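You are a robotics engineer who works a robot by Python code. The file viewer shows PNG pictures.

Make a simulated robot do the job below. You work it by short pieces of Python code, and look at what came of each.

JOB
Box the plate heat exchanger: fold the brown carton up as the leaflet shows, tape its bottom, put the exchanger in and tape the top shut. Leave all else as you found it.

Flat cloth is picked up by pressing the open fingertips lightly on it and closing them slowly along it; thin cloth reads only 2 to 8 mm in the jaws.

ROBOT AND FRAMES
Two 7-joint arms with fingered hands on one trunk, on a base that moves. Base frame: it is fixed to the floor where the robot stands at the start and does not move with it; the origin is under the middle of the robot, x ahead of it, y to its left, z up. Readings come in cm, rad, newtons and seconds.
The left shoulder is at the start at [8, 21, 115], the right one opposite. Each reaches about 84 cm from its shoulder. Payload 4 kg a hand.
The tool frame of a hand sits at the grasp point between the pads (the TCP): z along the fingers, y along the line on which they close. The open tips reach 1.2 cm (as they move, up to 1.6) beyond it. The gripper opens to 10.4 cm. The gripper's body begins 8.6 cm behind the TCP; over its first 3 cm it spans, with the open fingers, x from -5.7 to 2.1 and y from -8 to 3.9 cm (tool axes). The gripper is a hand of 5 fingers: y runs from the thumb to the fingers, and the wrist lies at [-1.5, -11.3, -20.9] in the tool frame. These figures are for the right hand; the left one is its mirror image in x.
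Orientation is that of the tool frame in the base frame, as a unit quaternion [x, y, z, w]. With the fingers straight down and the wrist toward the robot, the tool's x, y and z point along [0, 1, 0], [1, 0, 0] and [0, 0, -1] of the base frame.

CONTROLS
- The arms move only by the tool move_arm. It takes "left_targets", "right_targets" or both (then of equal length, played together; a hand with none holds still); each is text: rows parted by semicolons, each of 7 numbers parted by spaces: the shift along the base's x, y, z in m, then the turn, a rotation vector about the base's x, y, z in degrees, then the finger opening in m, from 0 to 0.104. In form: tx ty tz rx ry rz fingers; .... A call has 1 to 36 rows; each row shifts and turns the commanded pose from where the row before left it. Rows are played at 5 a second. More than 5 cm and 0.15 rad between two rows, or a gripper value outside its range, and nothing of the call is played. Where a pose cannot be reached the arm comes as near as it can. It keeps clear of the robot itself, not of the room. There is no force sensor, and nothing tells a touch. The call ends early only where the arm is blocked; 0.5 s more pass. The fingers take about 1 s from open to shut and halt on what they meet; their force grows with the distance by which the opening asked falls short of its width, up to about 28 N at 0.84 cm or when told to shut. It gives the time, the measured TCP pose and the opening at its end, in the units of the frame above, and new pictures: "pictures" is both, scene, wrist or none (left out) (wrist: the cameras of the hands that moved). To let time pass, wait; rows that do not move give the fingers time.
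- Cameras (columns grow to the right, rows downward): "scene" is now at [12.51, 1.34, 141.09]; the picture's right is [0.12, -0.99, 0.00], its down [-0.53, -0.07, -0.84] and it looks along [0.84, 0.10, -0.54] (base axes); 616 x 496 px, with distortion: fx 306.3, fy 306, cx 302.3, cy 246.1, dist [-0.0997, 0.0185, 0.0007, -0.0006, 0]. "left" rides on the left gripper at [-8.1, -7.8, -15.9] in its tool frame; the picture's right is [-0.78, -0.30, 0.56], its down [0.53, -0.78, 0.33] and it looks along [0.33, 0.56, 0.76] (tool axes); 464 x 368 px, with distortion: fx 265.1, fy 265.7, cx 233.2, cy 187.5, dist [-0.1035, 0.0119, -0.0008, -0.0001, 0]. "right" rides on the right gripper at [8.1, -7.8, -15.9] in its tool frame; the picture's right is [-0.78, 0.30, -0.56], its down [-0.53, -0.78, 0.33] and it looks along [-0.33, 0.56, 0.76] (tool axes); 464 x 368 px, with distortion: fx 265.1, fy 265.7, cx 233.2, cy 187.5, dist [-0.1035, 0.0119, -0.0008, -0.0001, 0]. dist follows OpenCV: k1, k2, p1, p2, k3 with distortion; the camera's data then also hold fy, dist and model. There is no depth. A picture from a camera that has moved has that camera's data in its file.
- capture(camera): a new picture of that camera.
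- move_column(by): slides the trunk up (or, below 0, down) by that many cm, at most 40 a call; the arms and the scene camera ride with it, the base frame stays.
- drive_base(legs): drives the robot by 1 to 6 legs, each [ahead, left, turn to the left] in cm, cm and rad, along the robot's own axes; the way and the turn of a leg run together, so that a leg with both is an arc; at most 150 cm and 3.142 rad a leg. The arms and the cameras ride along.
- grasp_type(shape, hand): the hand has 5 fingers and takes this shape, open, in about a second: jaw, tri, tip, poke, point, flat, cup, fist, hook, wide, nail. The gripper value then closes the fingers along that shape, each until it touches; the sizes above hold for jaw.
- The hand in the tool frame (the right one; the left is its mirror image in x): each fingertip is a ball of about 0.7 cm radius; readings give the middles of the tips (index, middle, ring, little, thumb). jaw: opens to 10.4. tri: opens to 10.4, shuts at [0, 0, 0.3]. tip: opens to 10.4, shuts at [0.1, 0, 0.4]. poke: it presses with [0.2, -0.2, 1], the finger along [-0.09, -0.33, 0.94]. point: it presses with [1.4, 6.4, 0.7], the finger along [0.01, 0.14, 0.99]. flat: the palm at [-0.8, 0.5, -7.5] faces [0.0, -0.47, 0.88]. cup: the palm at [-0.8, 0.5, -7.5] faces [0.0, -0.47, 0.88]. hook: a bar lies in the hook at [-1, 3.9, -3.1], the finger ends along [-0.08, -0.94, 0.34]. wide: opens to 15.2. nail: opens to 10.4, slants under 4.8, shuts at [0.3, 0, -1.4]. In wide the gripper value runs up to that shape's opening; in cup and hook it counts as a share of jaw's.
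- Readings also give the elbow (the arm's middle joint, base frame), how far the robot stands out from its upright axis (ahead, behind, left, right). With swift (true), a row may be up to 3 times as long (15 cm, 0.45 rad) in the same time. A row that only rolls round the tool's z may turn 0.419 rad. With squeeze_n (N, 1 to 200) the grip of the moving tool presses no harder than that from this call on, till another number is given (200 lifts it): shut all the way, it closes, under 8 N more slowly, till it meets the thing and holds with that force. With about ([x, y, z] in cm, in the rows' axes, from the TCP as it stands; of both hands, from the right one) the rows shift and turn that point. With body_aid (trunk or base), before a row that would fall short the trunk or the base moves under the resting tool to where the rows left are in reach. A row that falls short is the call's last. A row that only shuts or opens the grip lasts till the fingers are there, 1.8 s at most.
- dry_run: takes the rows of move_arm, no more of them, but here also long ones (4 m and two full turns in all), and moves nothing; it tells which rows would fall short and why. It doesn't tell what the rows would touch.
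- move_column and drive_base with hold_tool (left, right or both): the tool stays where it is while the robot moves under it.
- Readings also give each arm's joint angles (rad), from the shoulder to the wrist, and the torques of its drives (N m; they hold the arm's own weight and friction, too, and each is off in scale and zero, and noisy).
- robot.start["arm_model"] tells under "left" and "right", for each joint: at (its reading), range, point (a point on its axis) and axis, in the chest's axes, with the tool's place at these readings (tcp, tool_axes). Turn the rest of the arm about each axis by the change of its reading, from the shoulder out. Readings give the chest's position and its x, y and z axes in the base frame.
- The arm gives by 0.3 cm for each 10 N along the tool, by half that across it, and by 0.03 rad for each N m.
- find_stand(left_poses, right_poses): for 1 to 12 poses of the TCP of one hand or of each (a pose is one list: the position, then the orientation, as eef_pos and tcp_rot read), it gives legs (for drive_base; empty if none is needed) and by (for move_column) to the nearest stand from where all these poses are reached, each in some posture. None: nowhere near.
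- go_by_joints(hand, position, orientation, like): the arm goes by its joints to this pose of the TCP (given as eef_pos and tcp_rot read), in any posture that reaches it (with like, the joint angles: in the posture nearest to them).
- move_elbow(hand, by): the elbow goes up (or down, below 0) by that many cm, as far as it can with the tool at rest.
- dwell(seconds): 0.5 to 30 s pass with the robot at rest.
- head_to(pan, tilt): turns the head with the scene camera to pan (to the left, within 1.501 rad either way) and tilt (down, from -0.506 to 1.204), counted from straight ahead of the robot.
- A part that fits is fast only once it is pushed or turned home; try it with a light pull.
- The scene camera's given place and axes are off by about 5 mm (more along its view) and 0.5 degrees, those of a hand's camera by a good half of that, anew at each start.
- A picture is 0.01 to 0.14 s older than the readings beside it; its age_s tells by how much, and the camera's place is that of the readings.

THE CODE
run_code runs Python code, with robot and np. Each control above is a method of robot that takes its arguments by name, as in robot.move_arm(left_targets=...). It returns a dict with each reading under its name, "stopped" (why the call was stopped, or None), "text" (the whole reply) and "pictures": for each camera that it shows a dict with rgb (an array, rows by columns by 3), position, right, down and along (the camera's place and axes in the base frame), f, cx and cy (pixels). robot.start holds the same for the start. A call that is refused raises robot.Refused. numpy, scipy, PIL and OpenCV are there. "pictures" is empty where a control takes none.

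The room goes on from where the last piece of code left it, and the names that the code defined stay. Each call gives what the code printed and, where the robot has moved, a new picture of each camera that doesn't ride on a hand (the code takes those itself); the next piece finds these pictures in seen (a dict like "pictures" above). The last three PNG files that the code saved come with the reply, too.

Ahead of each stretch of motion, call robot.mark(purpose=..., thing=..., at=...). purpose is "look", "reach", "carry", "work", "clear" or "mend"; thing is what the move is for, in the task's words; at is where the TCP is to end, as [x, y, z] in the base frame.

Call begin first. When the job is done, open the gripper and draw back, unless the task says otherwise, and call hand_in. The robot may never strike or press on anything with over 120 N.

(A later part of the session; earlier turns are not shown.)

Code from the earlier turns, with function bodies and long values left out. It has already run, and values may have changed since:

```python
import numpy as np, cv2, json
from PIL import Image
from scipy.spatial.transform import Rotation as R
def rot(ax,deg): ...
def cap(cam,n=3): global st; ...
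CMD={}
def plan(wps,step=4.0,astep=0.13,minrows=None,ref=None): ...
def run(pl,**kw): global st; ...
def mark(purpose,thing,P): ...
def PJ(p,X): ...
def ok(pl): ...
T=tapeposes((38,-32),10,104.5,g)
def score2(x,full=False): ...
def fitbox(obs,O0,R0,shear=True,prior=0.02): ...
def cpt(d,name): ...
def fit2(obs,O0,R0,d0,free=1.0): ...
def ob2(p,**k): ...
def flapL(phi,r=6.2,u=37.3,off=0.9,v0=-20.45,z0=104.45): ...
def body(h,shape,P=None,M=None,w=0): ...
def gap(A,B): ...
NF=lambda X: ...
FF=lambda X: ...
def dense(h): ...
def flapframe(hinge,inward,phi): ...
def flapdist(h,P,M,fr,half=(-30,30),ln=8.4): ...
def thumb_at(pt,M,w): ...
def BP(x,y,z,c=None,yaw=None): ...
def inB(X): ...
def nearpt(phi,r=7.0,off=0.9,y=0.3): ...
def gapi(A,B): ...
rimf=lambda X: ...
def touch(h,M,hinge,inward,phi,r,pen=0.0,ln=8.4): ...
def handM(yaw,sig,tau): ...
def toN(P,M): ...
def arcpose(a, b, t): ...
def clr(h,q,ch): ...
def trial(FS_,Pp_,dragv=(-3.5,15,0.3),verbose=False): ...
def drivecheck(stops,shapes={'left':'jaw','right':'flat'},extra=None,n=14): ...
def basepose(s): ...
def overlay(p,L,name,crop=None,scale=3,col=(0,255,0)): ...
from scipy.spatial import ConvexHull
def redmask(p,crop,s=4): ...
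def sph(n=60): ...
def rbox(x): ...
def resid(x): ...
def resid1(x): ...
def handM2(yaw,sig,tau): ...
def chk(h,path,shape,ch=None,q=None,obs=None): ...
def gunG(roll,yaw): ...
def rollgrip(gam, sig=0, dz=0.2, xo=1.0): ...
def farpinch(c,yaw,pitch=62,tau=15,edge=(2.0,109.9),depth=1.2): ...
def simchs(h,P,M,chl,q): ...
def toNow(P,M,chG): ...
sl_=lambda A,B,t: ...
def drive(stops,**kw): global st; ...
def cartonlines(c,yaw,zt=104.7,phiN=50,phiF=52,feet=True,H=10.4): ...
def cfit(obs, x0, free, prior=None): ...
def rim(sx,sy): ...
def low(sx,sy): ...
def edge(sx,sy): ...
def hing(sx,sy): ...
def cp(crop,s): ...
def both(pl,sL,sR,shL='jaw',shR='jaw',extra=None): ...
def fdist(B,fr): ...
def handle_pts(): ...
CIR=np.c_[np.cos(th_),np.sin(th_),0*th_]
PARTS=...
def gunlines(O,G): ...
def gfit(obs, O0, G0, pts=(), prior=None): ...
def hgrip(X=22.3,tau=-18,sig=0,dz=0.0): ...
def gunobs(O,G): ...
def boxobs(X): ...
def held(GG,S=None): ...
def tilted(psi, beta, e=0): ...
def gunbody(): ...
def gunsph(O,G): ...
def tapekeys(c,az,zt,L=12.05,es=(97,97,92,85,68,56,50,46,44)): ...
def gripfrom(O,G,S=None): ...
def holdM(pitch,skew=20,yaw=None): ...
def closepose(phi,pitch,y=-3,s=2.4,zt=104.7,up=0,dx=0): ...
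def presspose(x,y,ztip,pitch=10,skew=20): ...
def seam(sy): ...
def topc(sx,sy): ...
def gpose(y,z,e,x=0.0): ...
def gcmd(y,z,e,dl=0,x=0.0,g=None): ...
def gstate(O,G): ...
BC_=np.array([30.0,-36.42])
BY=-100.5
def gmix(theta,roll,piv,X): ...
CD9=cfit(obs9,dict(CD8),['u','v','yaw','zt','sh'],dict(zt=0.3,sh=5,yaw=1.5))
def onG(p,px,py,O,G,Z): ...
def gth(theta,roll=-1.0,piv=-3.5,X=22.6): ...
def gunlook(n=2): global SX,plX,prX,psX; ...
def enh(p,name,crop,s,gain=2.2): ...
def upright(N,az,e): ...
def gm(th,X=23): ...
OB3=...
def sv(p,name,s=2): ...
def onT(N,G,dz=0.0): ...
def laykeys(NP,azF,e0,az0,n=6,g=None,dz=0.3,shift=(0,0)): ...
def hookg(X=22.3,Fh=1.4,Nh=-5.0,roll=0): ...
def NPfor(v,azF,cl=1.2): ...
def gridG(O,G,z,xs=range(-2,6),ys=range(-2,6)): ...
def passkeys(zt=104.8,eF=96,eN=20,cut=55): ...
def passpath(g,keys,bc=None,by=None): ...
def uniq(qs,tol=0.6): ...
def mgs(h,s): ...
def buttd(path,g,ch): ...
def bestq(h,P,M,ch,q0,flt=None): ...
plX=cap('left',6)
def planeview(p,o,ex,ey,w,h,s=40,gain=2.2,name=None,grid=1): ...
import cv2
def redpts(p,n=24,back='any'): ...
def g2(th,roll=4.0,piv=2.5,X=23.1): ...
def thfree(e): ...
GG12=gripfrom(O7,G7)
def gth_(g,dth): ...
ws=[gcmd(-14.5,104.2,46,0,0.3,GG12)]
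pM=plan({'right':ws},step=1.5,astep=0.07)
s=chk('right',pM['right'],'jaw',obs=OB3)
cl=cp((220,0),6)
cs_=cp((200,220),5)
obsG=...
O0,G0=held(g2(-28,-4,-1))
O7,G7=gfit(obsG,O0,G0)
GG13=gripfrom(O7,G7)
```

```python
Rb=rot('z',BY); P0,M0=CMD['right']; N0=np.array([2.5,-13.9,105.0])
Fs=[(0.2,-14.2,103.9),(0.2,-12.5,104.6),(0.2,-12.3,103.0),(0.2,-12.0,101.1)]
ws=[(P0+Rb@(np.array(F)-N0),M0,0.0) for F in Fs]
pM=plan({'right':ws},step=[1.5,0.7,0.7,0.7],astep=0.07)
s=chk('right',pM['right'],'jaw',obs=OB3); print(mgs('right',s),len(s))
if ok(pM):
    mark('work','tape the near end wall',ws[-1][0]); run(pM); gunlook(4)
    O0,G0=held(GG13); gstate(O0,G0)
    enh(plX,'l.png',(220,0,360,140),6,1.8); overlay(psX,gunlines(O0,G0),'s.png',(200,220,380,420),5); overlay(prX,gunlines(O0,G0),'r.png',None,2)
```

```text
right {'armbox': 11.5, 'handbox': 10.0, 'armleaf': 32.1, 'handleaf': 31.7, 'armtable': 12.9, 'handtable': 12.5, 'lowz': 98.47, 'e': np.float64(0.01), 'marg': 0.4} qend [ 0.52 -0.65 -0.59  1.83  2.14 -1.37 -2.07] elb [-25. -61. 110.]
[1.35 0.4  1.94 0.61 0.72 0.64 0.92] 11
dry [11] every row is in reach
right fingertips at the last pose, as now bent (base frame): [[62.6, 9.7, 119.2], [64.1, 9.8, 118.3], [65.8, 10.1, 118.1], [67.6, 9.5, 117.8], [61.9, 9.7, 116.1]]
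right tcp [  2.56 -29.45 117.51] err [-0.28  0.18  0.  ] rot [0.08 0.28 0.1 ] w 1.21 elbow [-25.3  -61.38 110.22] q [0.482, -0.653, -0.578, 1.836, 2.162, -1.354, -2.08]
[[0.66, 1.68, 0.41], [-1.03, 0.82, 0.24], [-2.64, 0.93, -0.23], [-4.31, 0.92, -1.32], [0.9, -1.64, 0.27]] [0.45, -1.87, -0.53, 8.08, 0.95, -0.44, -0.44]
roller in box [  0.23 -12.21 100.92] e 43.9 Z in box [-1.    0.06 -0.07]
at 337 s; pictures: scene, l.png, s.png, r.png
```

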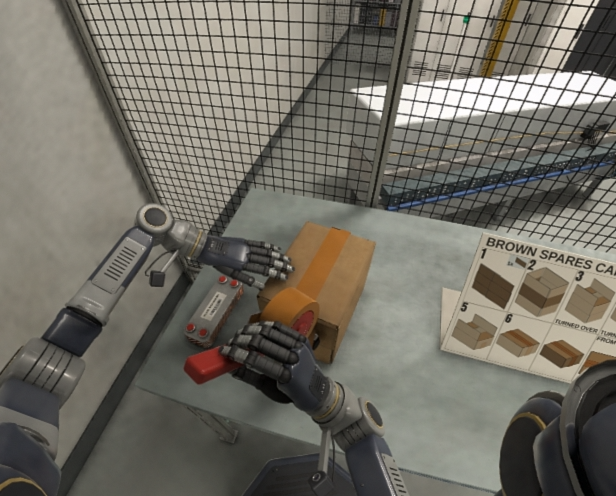

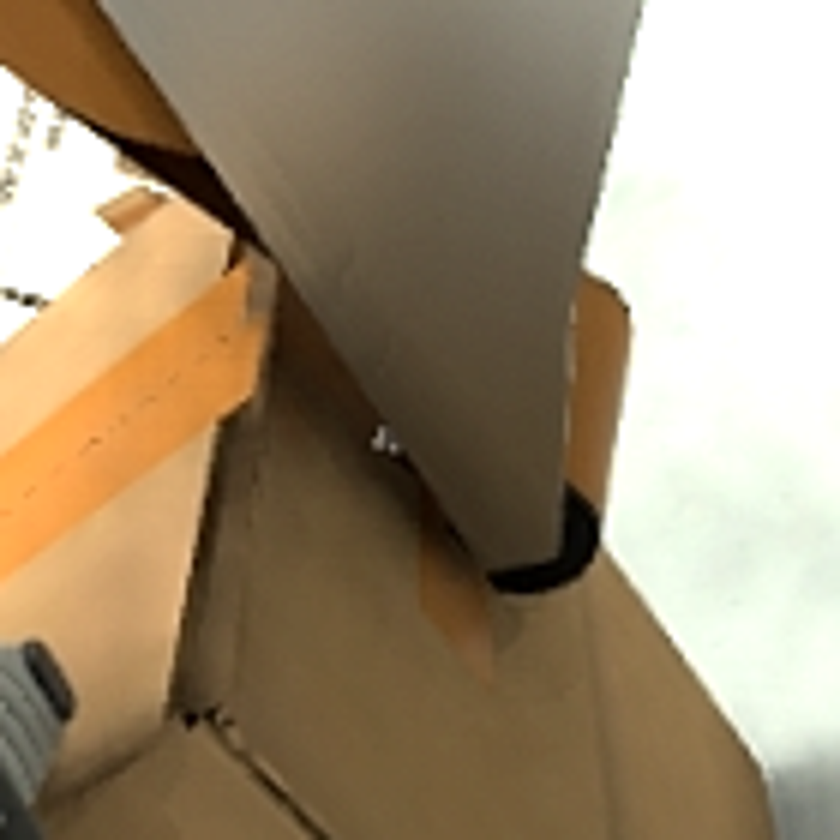

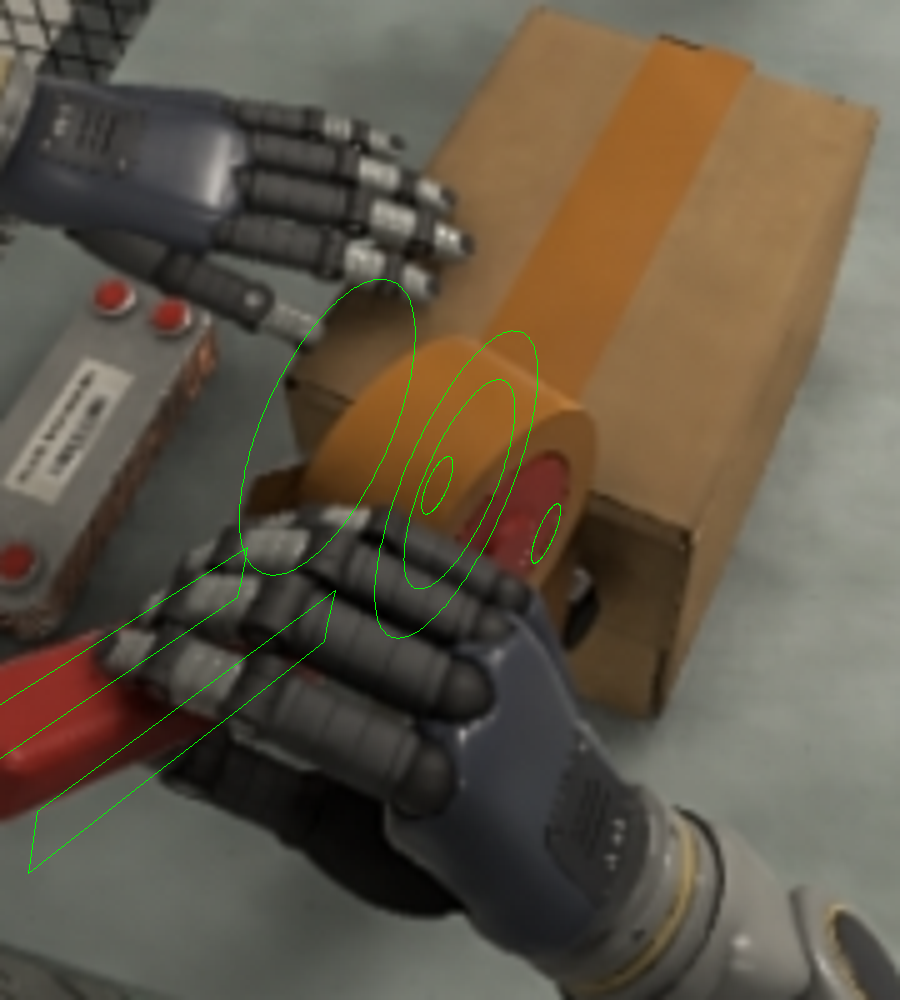

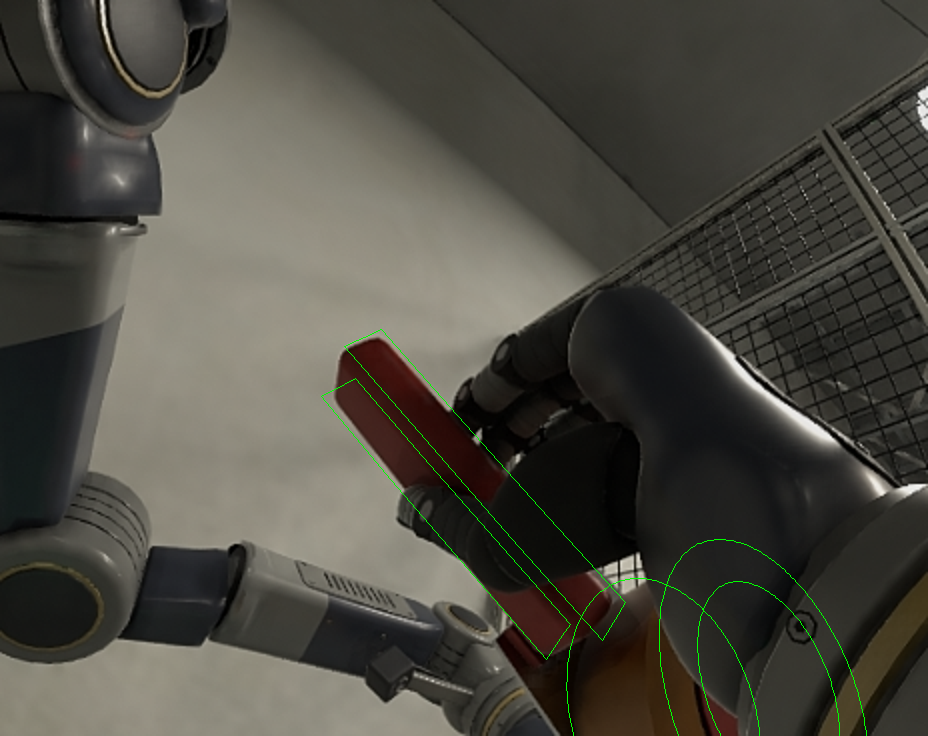

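```python
def redpts(p,n=20):
    a=p['rgb'].astype(float); m=((a[...,0]>1.75*a[...,1])&(a[...,0]>35)&(a[...,2]>0.72*a[...,1])).astype(np.uint8)
    m[:,235:]=0; m[245:]=0
    m=cv2.morphologyEx(m,cv2.MORPH_OPEN,np.ones((3,3),np.uint8))
    cs,_=cv2.findContours(m,cv2.RETR_EXTERNAL,cv2.CHAIN_APPROX_NONE); c=max(cs,key=cv2.contourArea)[:,0,:]
    H=cv2.convexHull(c.reshape(-1,1,2)); k=np.array([q for q in c if abs(cv2.pointPolygonTest(H,(float(q[0]),float(q[1])),True))<0.8 and q[0]<212 and q[1]<235],float)
    return k[np.linspace(0,len(k)-1,n).astype(int)]
cl=cp((220,0),6); cs_=cp((200,220),5)
obsG=[(prX,'handle',redpts(prX)),(plX,'roller',[cl(*x) for x in ((600,530),(575,578),(530,593),(495,585),(620,420),(631,320),(610,282))]),
 (psX,'roll',[cs_(*x) for x in ((460,337),(520,368),(580,405),(380,375),(315,460),(597,440))]),(psX,'hub',[cs_(*x) for x in ((550,452),(570,480),(495,485),(460,540),(555,540))]),(psX,'rend',[cs_(*x) for x in ((598,605),(570,645),(590,632))])]
O0,G0=held(g2(-31,-12,3)); O7,G7=gfit(obsG,O0,G0); gstate(O7,G7); GG14=gripfrom(O7,G7)
overlay(plX,gunlines(O7,G7),'r.png',(220,0,360,140),6); overlay(psX,gunlines(O7,G7),'s.png',(200,220,380,420),5)
raw=planeview(plX,BP(-10,-12.5,107),Rb@[1,0,0],[0,0,-1],16,12,50,2.4,'l.png')
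```

```text
O [ 15.67 -36.61  99.58] X [-0.59  0.31  0.75] Y [ 0.7  -0.27  0.66] rms 7.12 max 24.7
roller in box [  2.8  -14.06  99.58] e 49.6 Z in box [-0.97  0.24 -0.06]
grip [23.33  0.8   0.05] rot vs nominal [ -6.3   6.5 -32.2]
at 337 s; pictures: r.png, s.png, l.png
```

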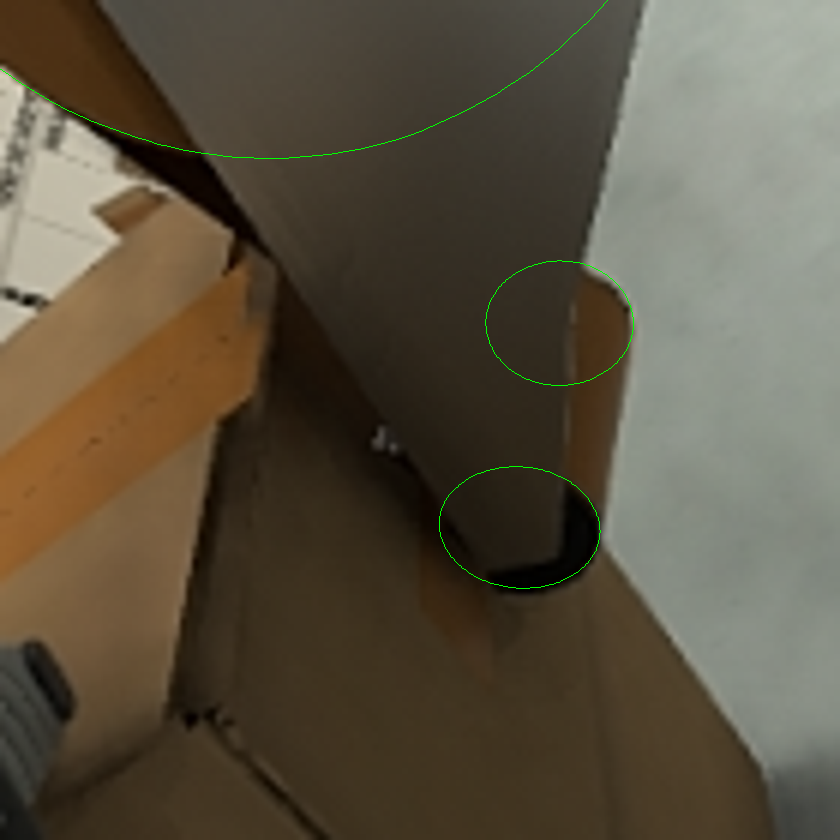

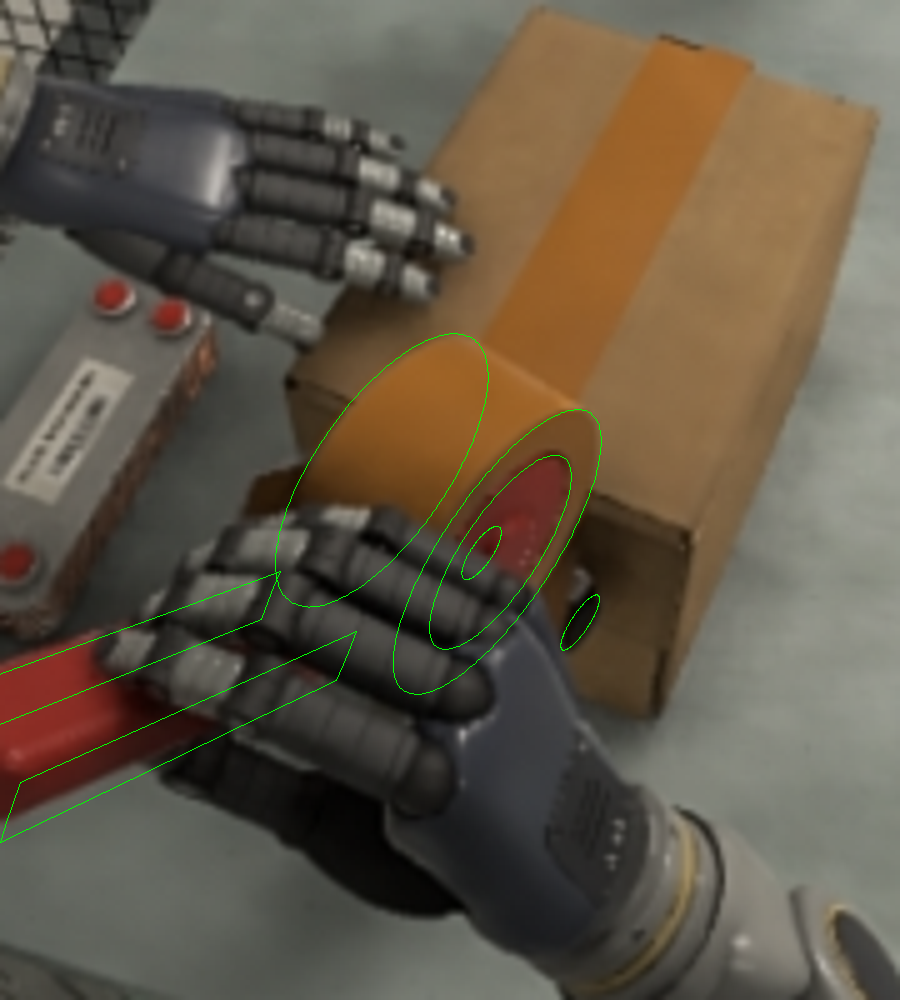

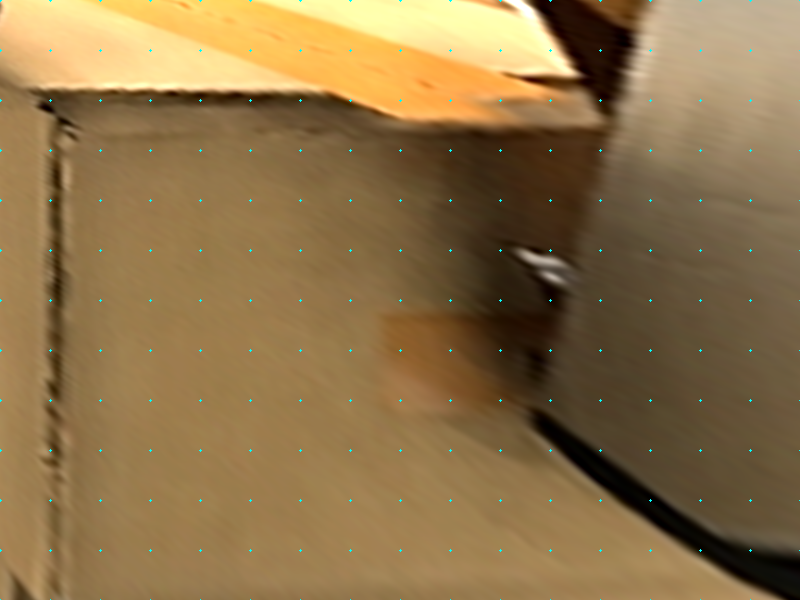

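```python
print(redpts(prX).astype(int).tolist())
gA=g2(-28.5,-7.5,4.0,23.3)
P1,M1,_=gcmd(-15.3,103.2,46,0,0.0,gA); P0,M0=CMD['right']
ws=[(P0+Rb@[0,-2.4,0.3],M0,0.0),(P1,M1,0.0)]
pM=plan({'right':ws},step=[1.5,1.5],astep=0.07)
s=chk('right',pM['right'],'jaw',obs=OB3); print(mgs('right',s),len(s))
if ok(pM):
    mark('mend','tape gun: square the roller on the near end wall',ws[-1][0]); run(pM); gunlook(4)
    O0,G0=held(gA); gstate(O0,G0)
    overlay(plX,gunlines(O0,G0),'l.png',(220,0,360,140),6); overlay(psX,gunlines(O0,G0),'s.png',(200,220,380,420),5); overlay(prX,gunlines(O0,G0),'r.png',None,2)
```

```text
[[177, 177], [174, 178], [171, 180], [170, 183], [170, 187], [170, 190], [169, 196], [169, 199], [171, 203], [173, 206], [177, 210], [179, 213], [182, 217], [185, 221], [190, 227], [192, 230], [196, 234], [203, 202], [195, 192], [178, 177]]
right {'armbox': 11.3, 'handbox': 10.6, 'armleaf': 32.5, 'handleaf': 32.1, 'armtable': 13.0, 'handtable': 12.6, 'lowz': 98.56, 'e': np.float64(0.02), 'marg': 0.44} qend [ 0.4  -0.62 -0.56  1.9   2.18 -1.4  -1.91] elb [-24. -63. 109.]
[1.39 0.44 1.97 0.67 0.69 0.6  0.87] 5
dry [5] every row is in reach
right fingertips at the last pose, as now bent (base frame): [[60.1, 7.0, 122.3], [61.4, 7.7, 121.2], [63.0, 8.2, 121.0], [64.9, 8.0, 120.6], [59.2, 7.1, 119.0]]
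right tcp [ -0.74 -30.73 120.78] err [-0.29  0.19  0.3 ] rot [-0.31 -0.33  0.05] w 1.24 elbow [-24.54 -63.12 109.54] q [0.389, -0.63, -0.555, 1.918, 2.169, -1.401, -1.906]
[[0.72, 1.62, 0.37], [-1.0, 1.12, 0.28], [-2.64, 0.93, -0.23], [-4.31, 0.92, -1.32], [0.39, -1.61, 0.29]] [-0.34, -2.44, -1.63, 7.59, 1.05, -0.91, -0.2]
roller in box [ -0.08 -15.5  103.6 ] e 45.6 Z in box [-1. -0. -0.]
at 338 s; pictures: scene, l.png, s.png, r.png
```

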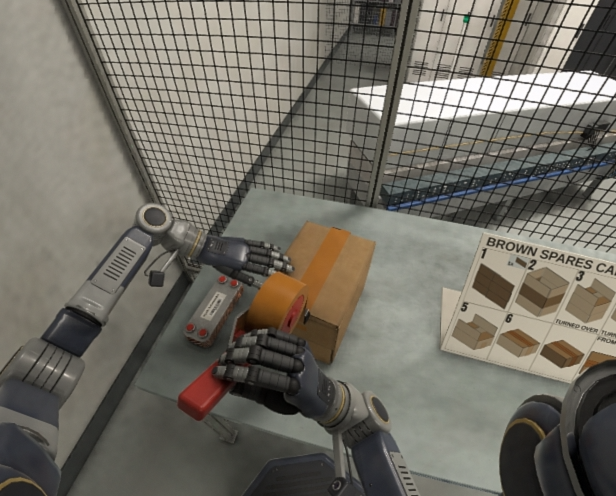

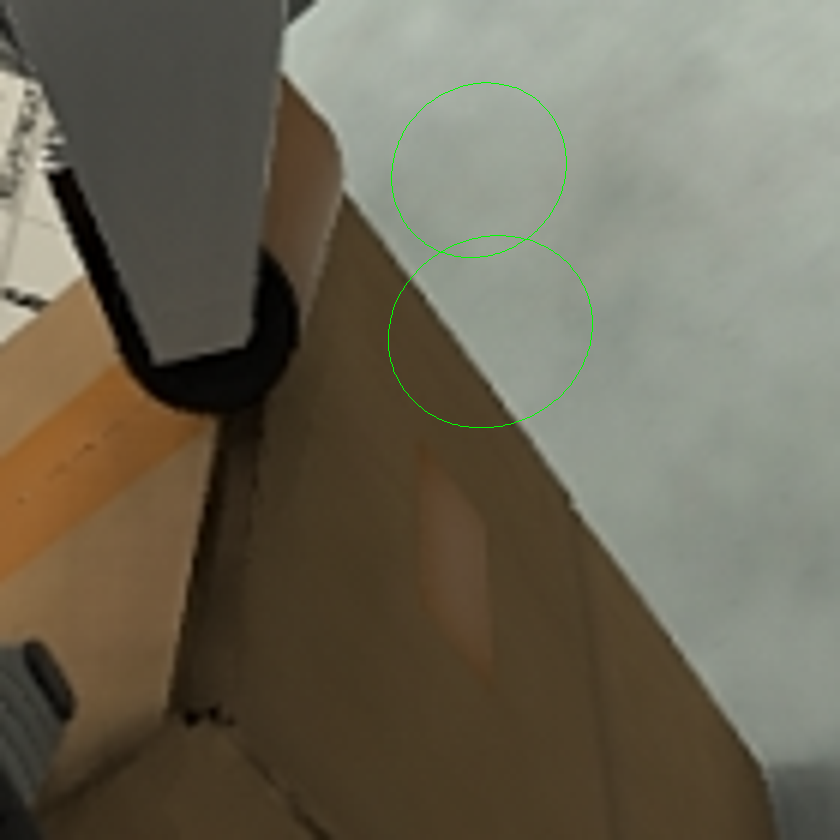

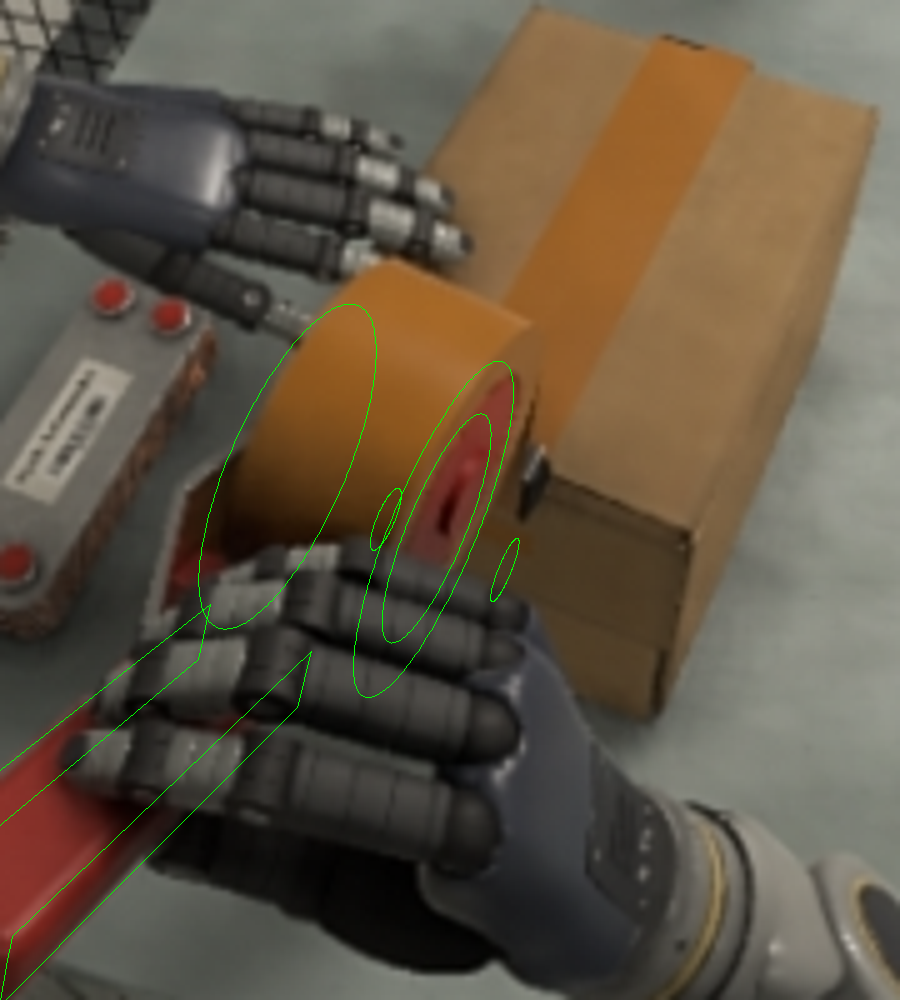

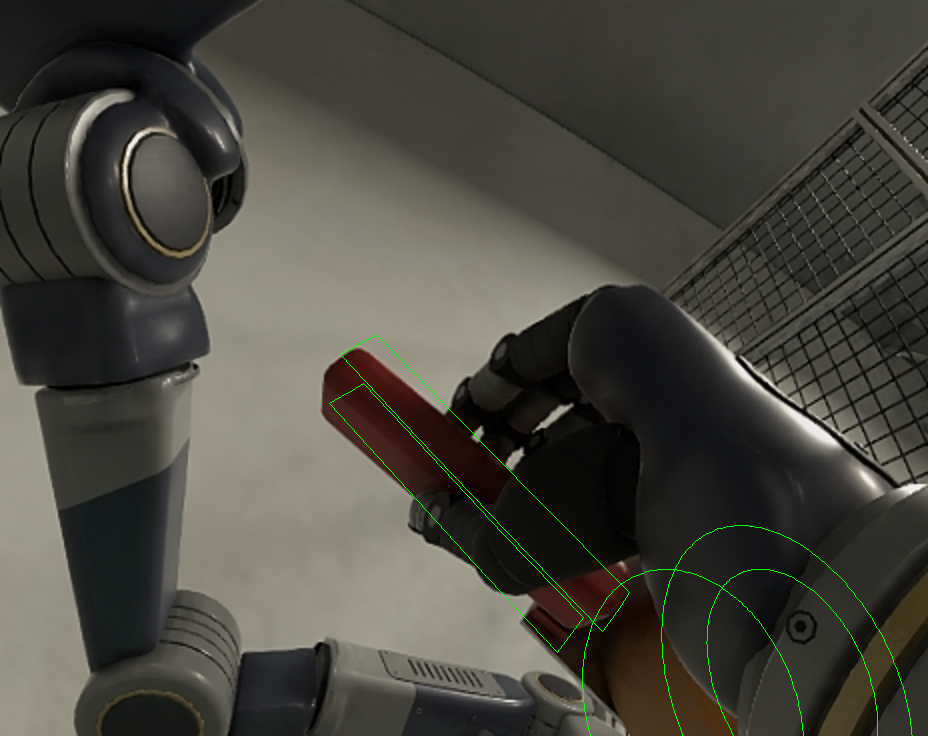

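```python
obsG=[(prX,'handle',redpts(prX)),(plX,'roller',[cl(*x) for x in ((298,330),(270,390),(215,413),(160,398),(125,360),(320,270),(343,175),(330,125))]),
 (psX,'roll',[cs_(*x) for x in ((395,262),(460,290),(527,322),(310,320),(245,430),(222,500))]),(psX,'hub',[cs_(*x) for x in ((512,378),(520,410),(470,415),(415,510),(500,480))])]
O0,G0=held(g2(-22,-5,2)); O7,G7=gfit(obsG,O0,G0); gstate(O7,G7); GG15=gripfrom(O7,G7)
for p,part,c_ in obsG:
    H=ConvexHull(PJ(p,O7+PARTS[part]@G7.T)); print(part,(np.array(c_)@H.equations[:,:2].T+H.equations[:,2]).max(1).round(1))
overlay(plX,gunlines(O7,G7),'l.png',(220,0,360,140),6); overlay(psX,gunlines(O7,G7),'s.png',(200,220,380,420),5); overlay(prX,gunlines(O7,G7),'r.png',(140,140,340,340),4)
```

```text
O [ 17.2  -33.64 105.94] X [-0.78  0.14  0.61] Y [ 0.58 -0.22  0.79] rms 0.99 max 2.6
roller in box [ -0.4  -13.09 105.94] e 37.7 Z in box [-0.99  0.06  0.09]
grip [23.45  0.67 -0.17] rot vs nominal [ -1.1   4.1 -20.4]
handle [ 0.3  0.2 -0.4  0.4  1.2 -0.1 -0.2 -0.8 -1.1 -0.6 -0.9 -0.2 -0.5 -0.7 -2.4 -1.8 -1.6 -0.4 -0.6  0.1]
roller [-0.1  0.8  0.7 -0.2 -1.2 -0.  -1.4 -1.7]
roll [-1.  -0.2  0.2 -0.1 -0.1 -0.7]
hub [0.3 1.3 0.9 1.2 2.6]
at 338 s; pictures: l.png, s.png, r.png
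```

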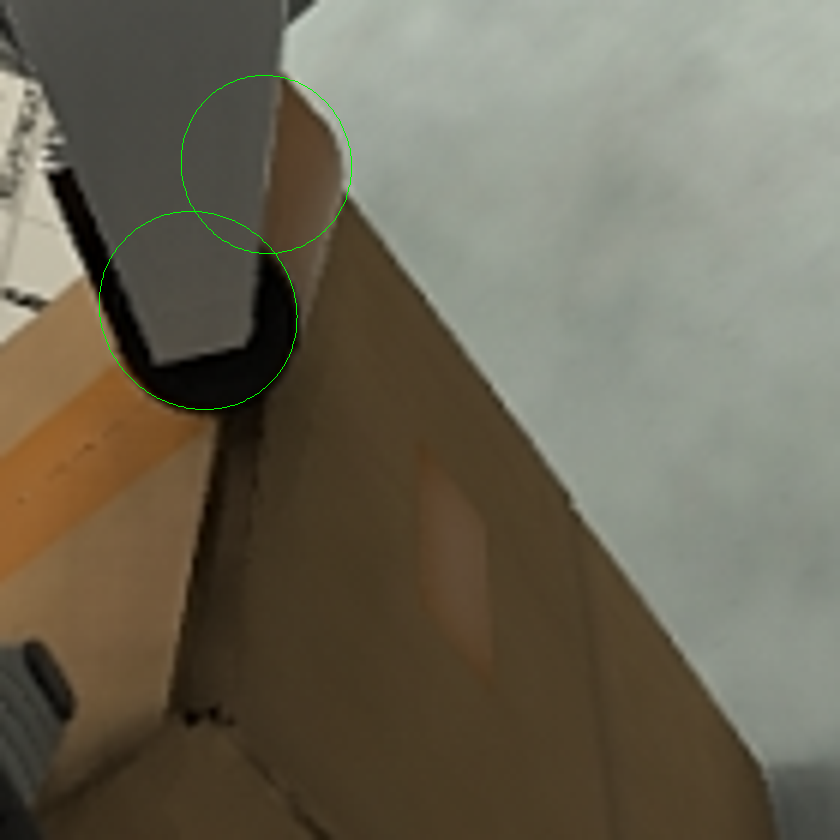

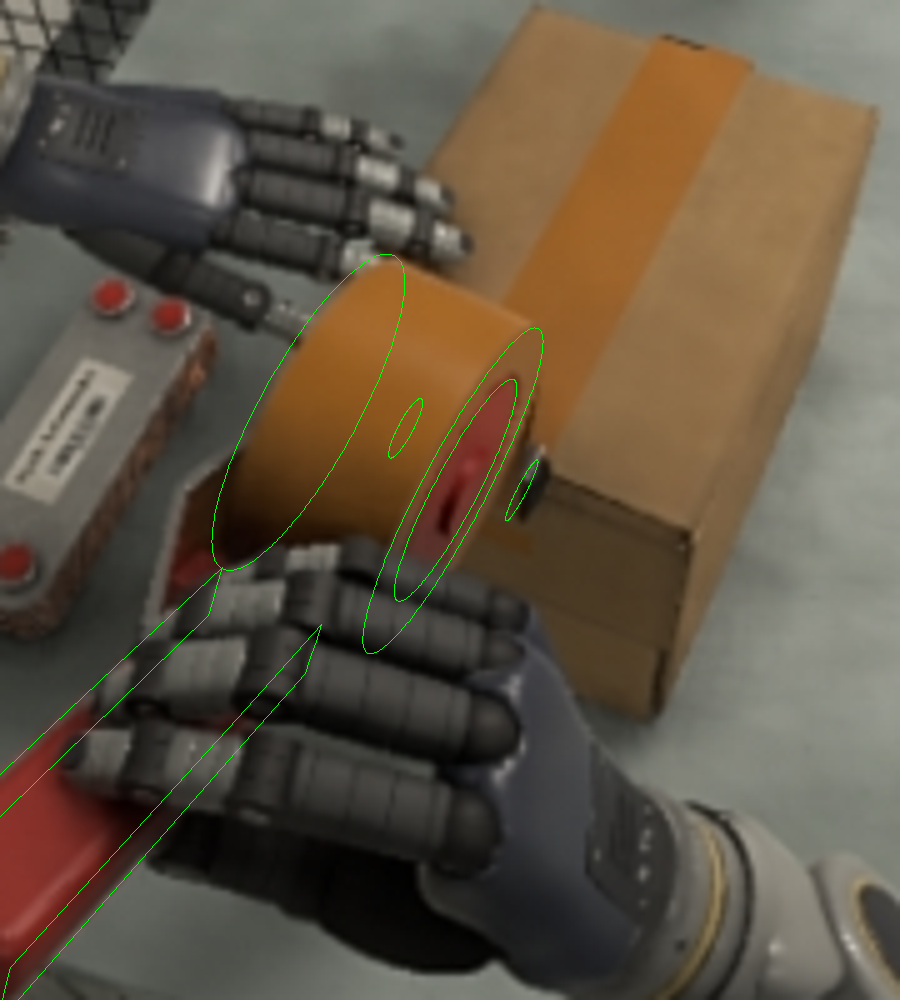

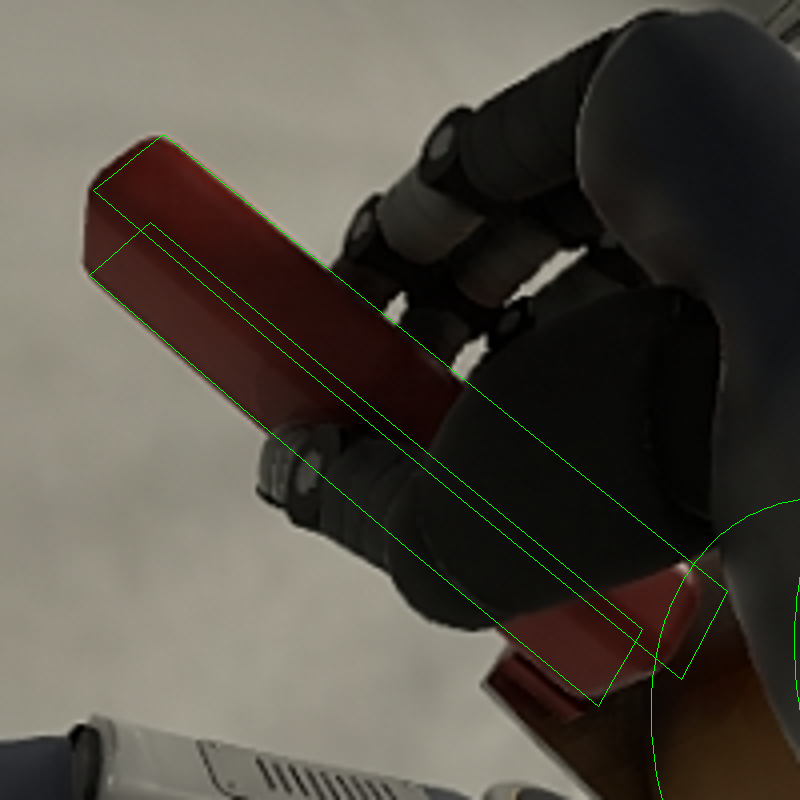

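```python
P0,M0=CMD['right']; N0=np.array([-0.4,-13.1,105.9])
Fs=[(-0.2,-14.0,105.3),(-0.2,-13.9,104.3),(-0.2,-12.7,104.4),(-0.2,-12.5,103.0),(-0.2,-12.4,101.7)]
ws=[(P0+Rb@(np.array(F)-N0),M0,0.0) for F in Fs]
pM=plan({'right':ws},step=[1.2,1.2,0.6,0.7,0.7],astep=0.07)
s=chk('right',pM['right'],'jaw',obs=OB3); print(mgs('right',s),len(s))
if ok(pM):
    mark('work','tape the near end wall',ws[-1][0]); run(pM); gunlook(4)
    O0,G0=held(GG15); gstate(O0,G0)
    enh(plX,'l.png',(220,0,360,140),6,1.8); overlay(psX,gunlines(O0,G0),'s.png',(200,220,380,420),5); overlay(prX,gunlines(O0,G0),'r.png',None,2)
```

```text
right {'armbox': 10.9, 'handbox': 9.7, 'armleaf': 30.1, 'handleaf': 29.6, 'armtable': 10.6, 'handtable': 10.1, 'lowz': 96.1, 'e': np.float64(0.01), 'marg': 0.5} qend [ 0.41 -0.57 -0.52  1.75  2.21 -1.5  -1.97] elb [-23. -63. 109.]
[1.46 0.5  2.01 0.68 0.65 0.51 1.03] 10
dry [10] every row is in reach
right fingertips at the last pose, as now bent (base frame): [[60.7, 6.9, 118.0], [62.1, 7.6, 117.3], [63.8, 8.1, 116.8], [65.6, 7.9, 116.5], [60.3, 7.3, 114.8]]
right tcp [ -0.12 -31.12 116.26] err [-0.32  0.13 -0.02] rot [0.13 0.42 0.29] w 1.28 elbow [-23.48 -62.88 108.99] q [0.41, -0.588, -0.515, 1.758, 2.213, -1.51, -1.965]
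[[0.59, 1.66, 0.39], [-1.07, 0.95, 0.17], [-2.64, 0.93, -0.23], [-4.31, 0.92, -1.32], [0.47, -1.78, 0.26]] [0.08, -1.45, -0.89, 8.06, 1.05, -0.78, -0.35]
roller in box [ -0.29 -12.63 101.17] e 38.5 Z in box [-0.99  0.06  0.1 ]
at 341 s; pictures: scene, l.png, s.png, r.png
```

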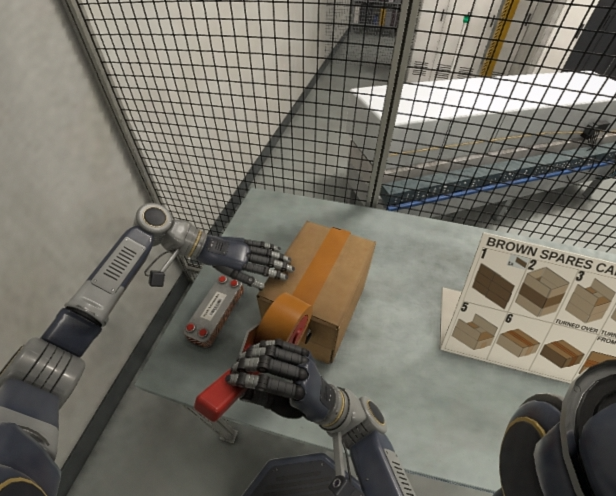

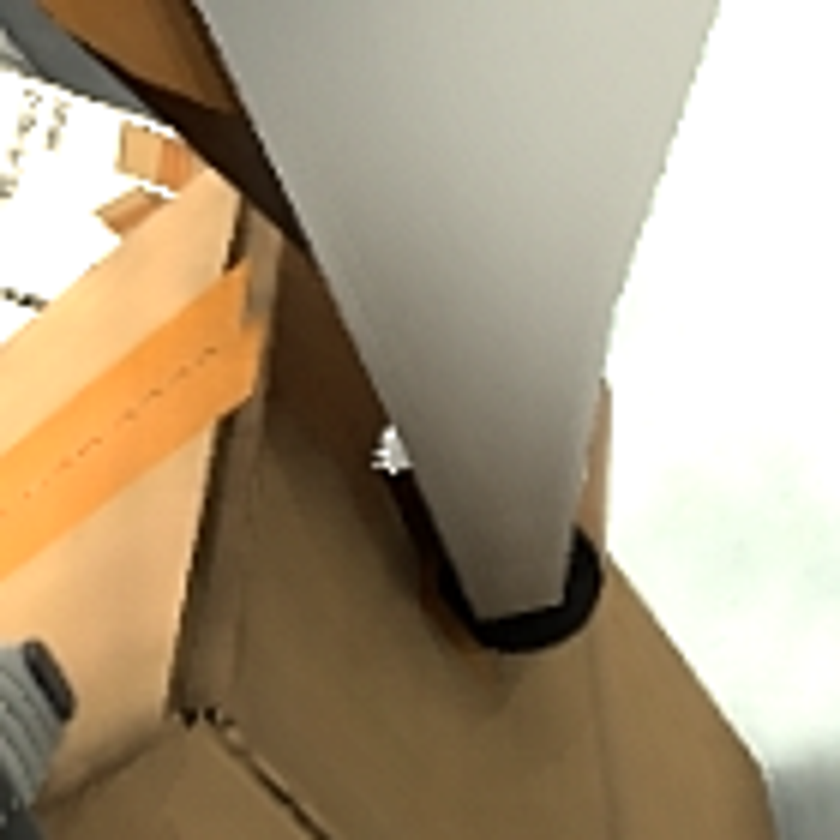

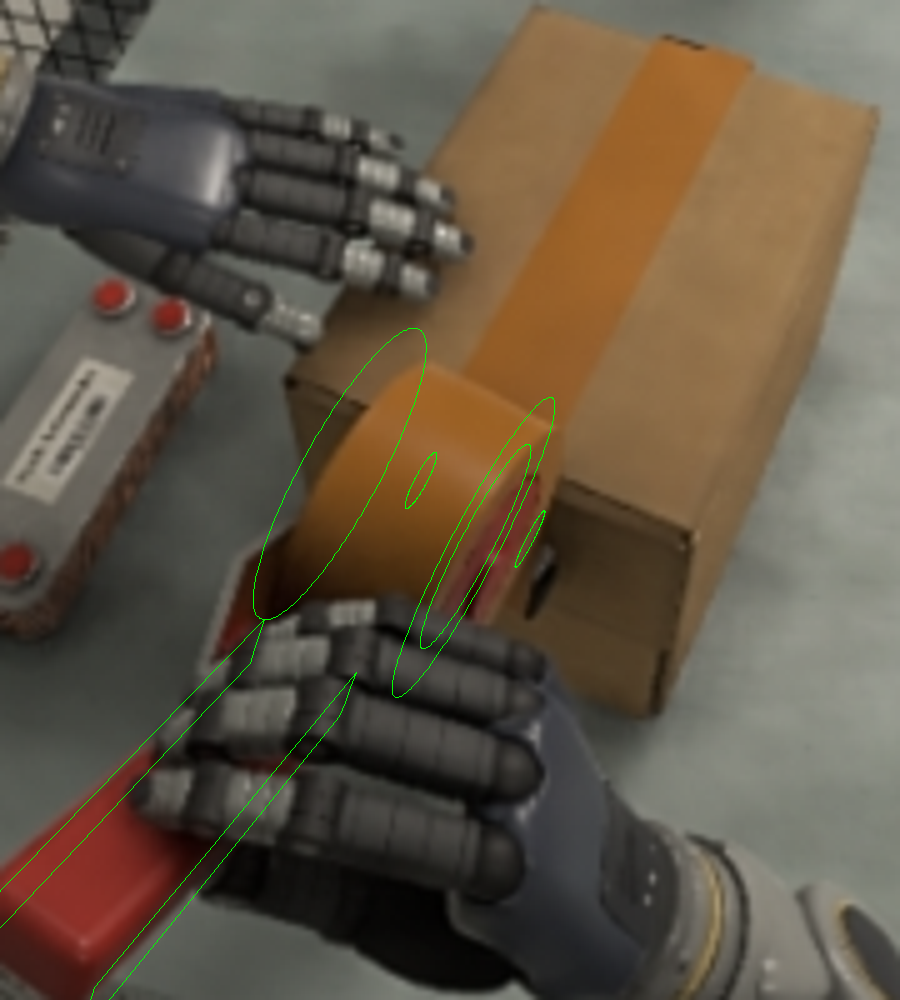

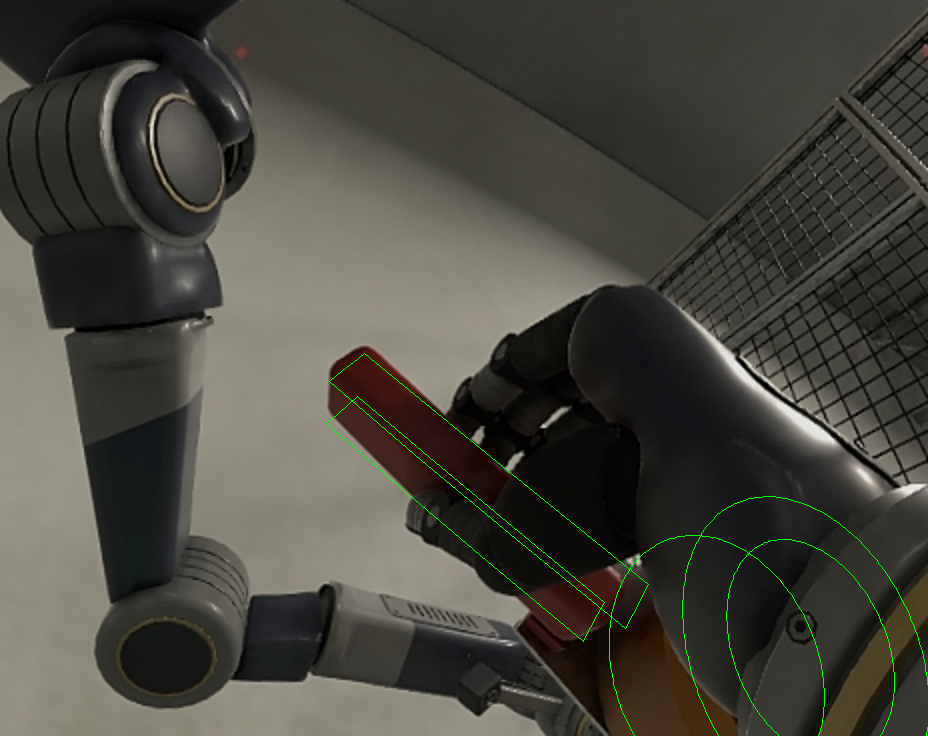

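```python
plX=cap('left',8)
raw=planeview(plX,BP(-7,-12.5,106),Rb@[1,0,0],[0,0,-1],10,9,90,3.0,'l.png')
rr=(raw[...,0]-raw[...,1])/(raw.sum(-1)+1e-3)
Image.fromarray(np.clip((rr-0.03)*1500,0,255).astype(np.uint8)).save('r.png')
for z in (103.5,102.5,101.5,100.3,99.5):
    j=int((106-z)*90); print(z,[round(float(rr[j-10:j+10,int((x+7)*90)-4:int((x+7)*90)+4].mean()),3) for x in np.arange(-4,-0.4,0.4)])
```

```text
103.5 [0.099, 0.097, 0.103, 0.103, 0.112, 0.13, 0.142, 0.173, 0.187]
102.5 [0.093, 0.093, 0.1, 0.101, 0.104, 0.111, 0.146, 0.179, 0.201]
101.5 [0.088, 0.1, 0.094, 0.091, 0.114, 0.129, 0.138, 0.148, 0.124]
100.3 [0.086, 0.089, 0.078, 0.101, 0.157, 0.316, 0.289, 0.325, 0.404]
99.5 [0.095, 0.092, 0.089, 0.093, 0.135, 0.196, 0.224, -3.999, 0.081]
at 341 s; pictures: l.png, r.png
```

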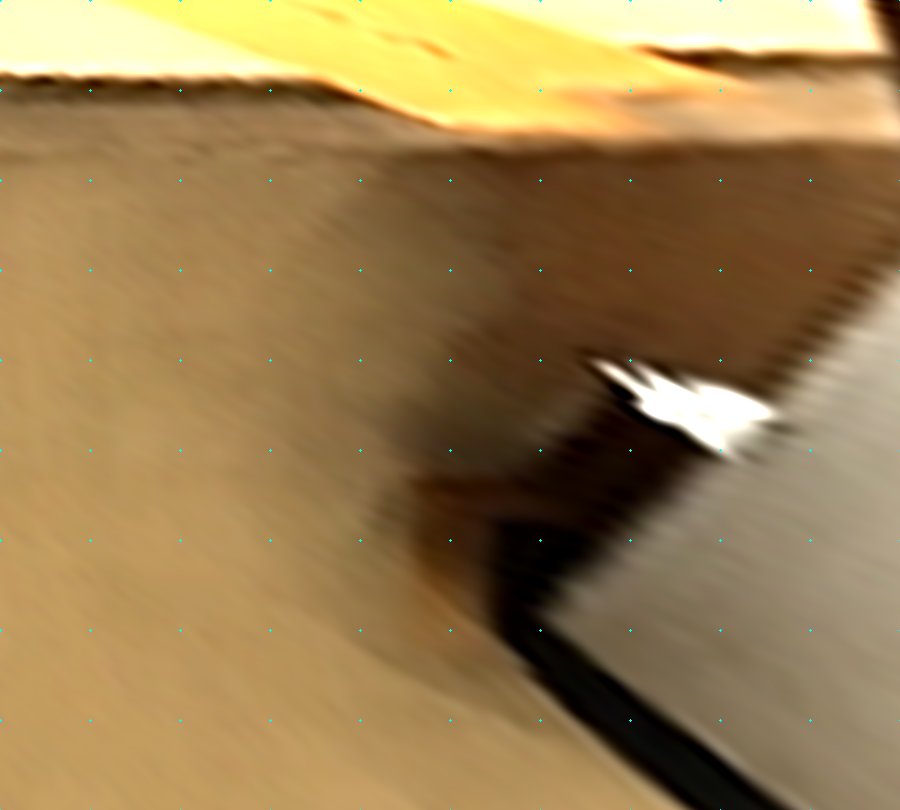

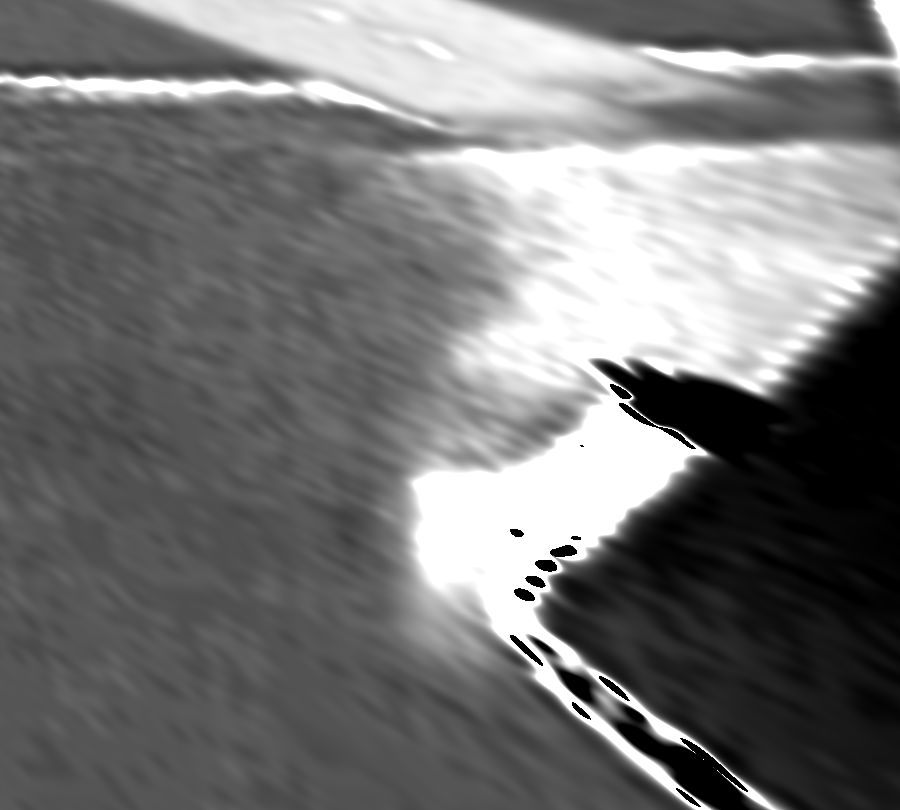

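```python
obsG=[(prX,'handle',redpts(prX)),(plX,'roller',[cl(*x) for x in ((604,570),(580,625),(525,653),(480,642),(445,600),(610,480),(610,400))]),
 (psX,'roll',[cs_(*x) for x in ((425,360),(490,395),(548,427),(360,415),(300,510))]),(psX,'hub',[cs_(*x) for x in ((533,473),(540,500),(495,510),(438,605),(500,595))]),(psX,'rend',[cs_(*x) for x in ((555,568),(530,617),(548,598))])]
O0,G0=held(g2(-25,-1,5,23.4)); O7,G7=gfit(obsG,O0,G0); gstate(O7,G7); GG16=gripfrom(O7,G7)
overlay(plX,gunlines(O7,G7),'l.png',(220,0,360,140),6); overlay(psX,gunlines(O7,G7),'s.png',(200,220,380,420),5)
T=np.array([robot.capture(camera='right')['right_joint torques'] for i in range(12)]); print(T.mean(0).round(2),T.std(0).round(2))
```

```text
O [ 16.12 -34.58  99.92] X [-0.71  0.16  0.68] Y [ 0.64 -0.23  0.73] rms 6.88 max 25.6
roller in box [  0.72 -13.99  99.92] e 42.9 Z in box [-0.99  0.09  0.06]
grip [23.29  0.67 -0.11] rot vs nominal [ -1.6   6.9 -24.5]
Traceback (most recent call last):
  File "code238", line 5, in <module>
    T=np.array([robot.capture(camera='right')['right_joint torques'] for i in range(12)]); print(T.mean(0).round(2),T.std(0).round(2))
                ~~~~~~~~~~~~~~~~~~~~~~~~~~~~~^^^^^^^^^^^^^^^^^^^^^^^
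KeyError: 'right_joint torques'
at 341 s; pictures: l.png, s.png
```

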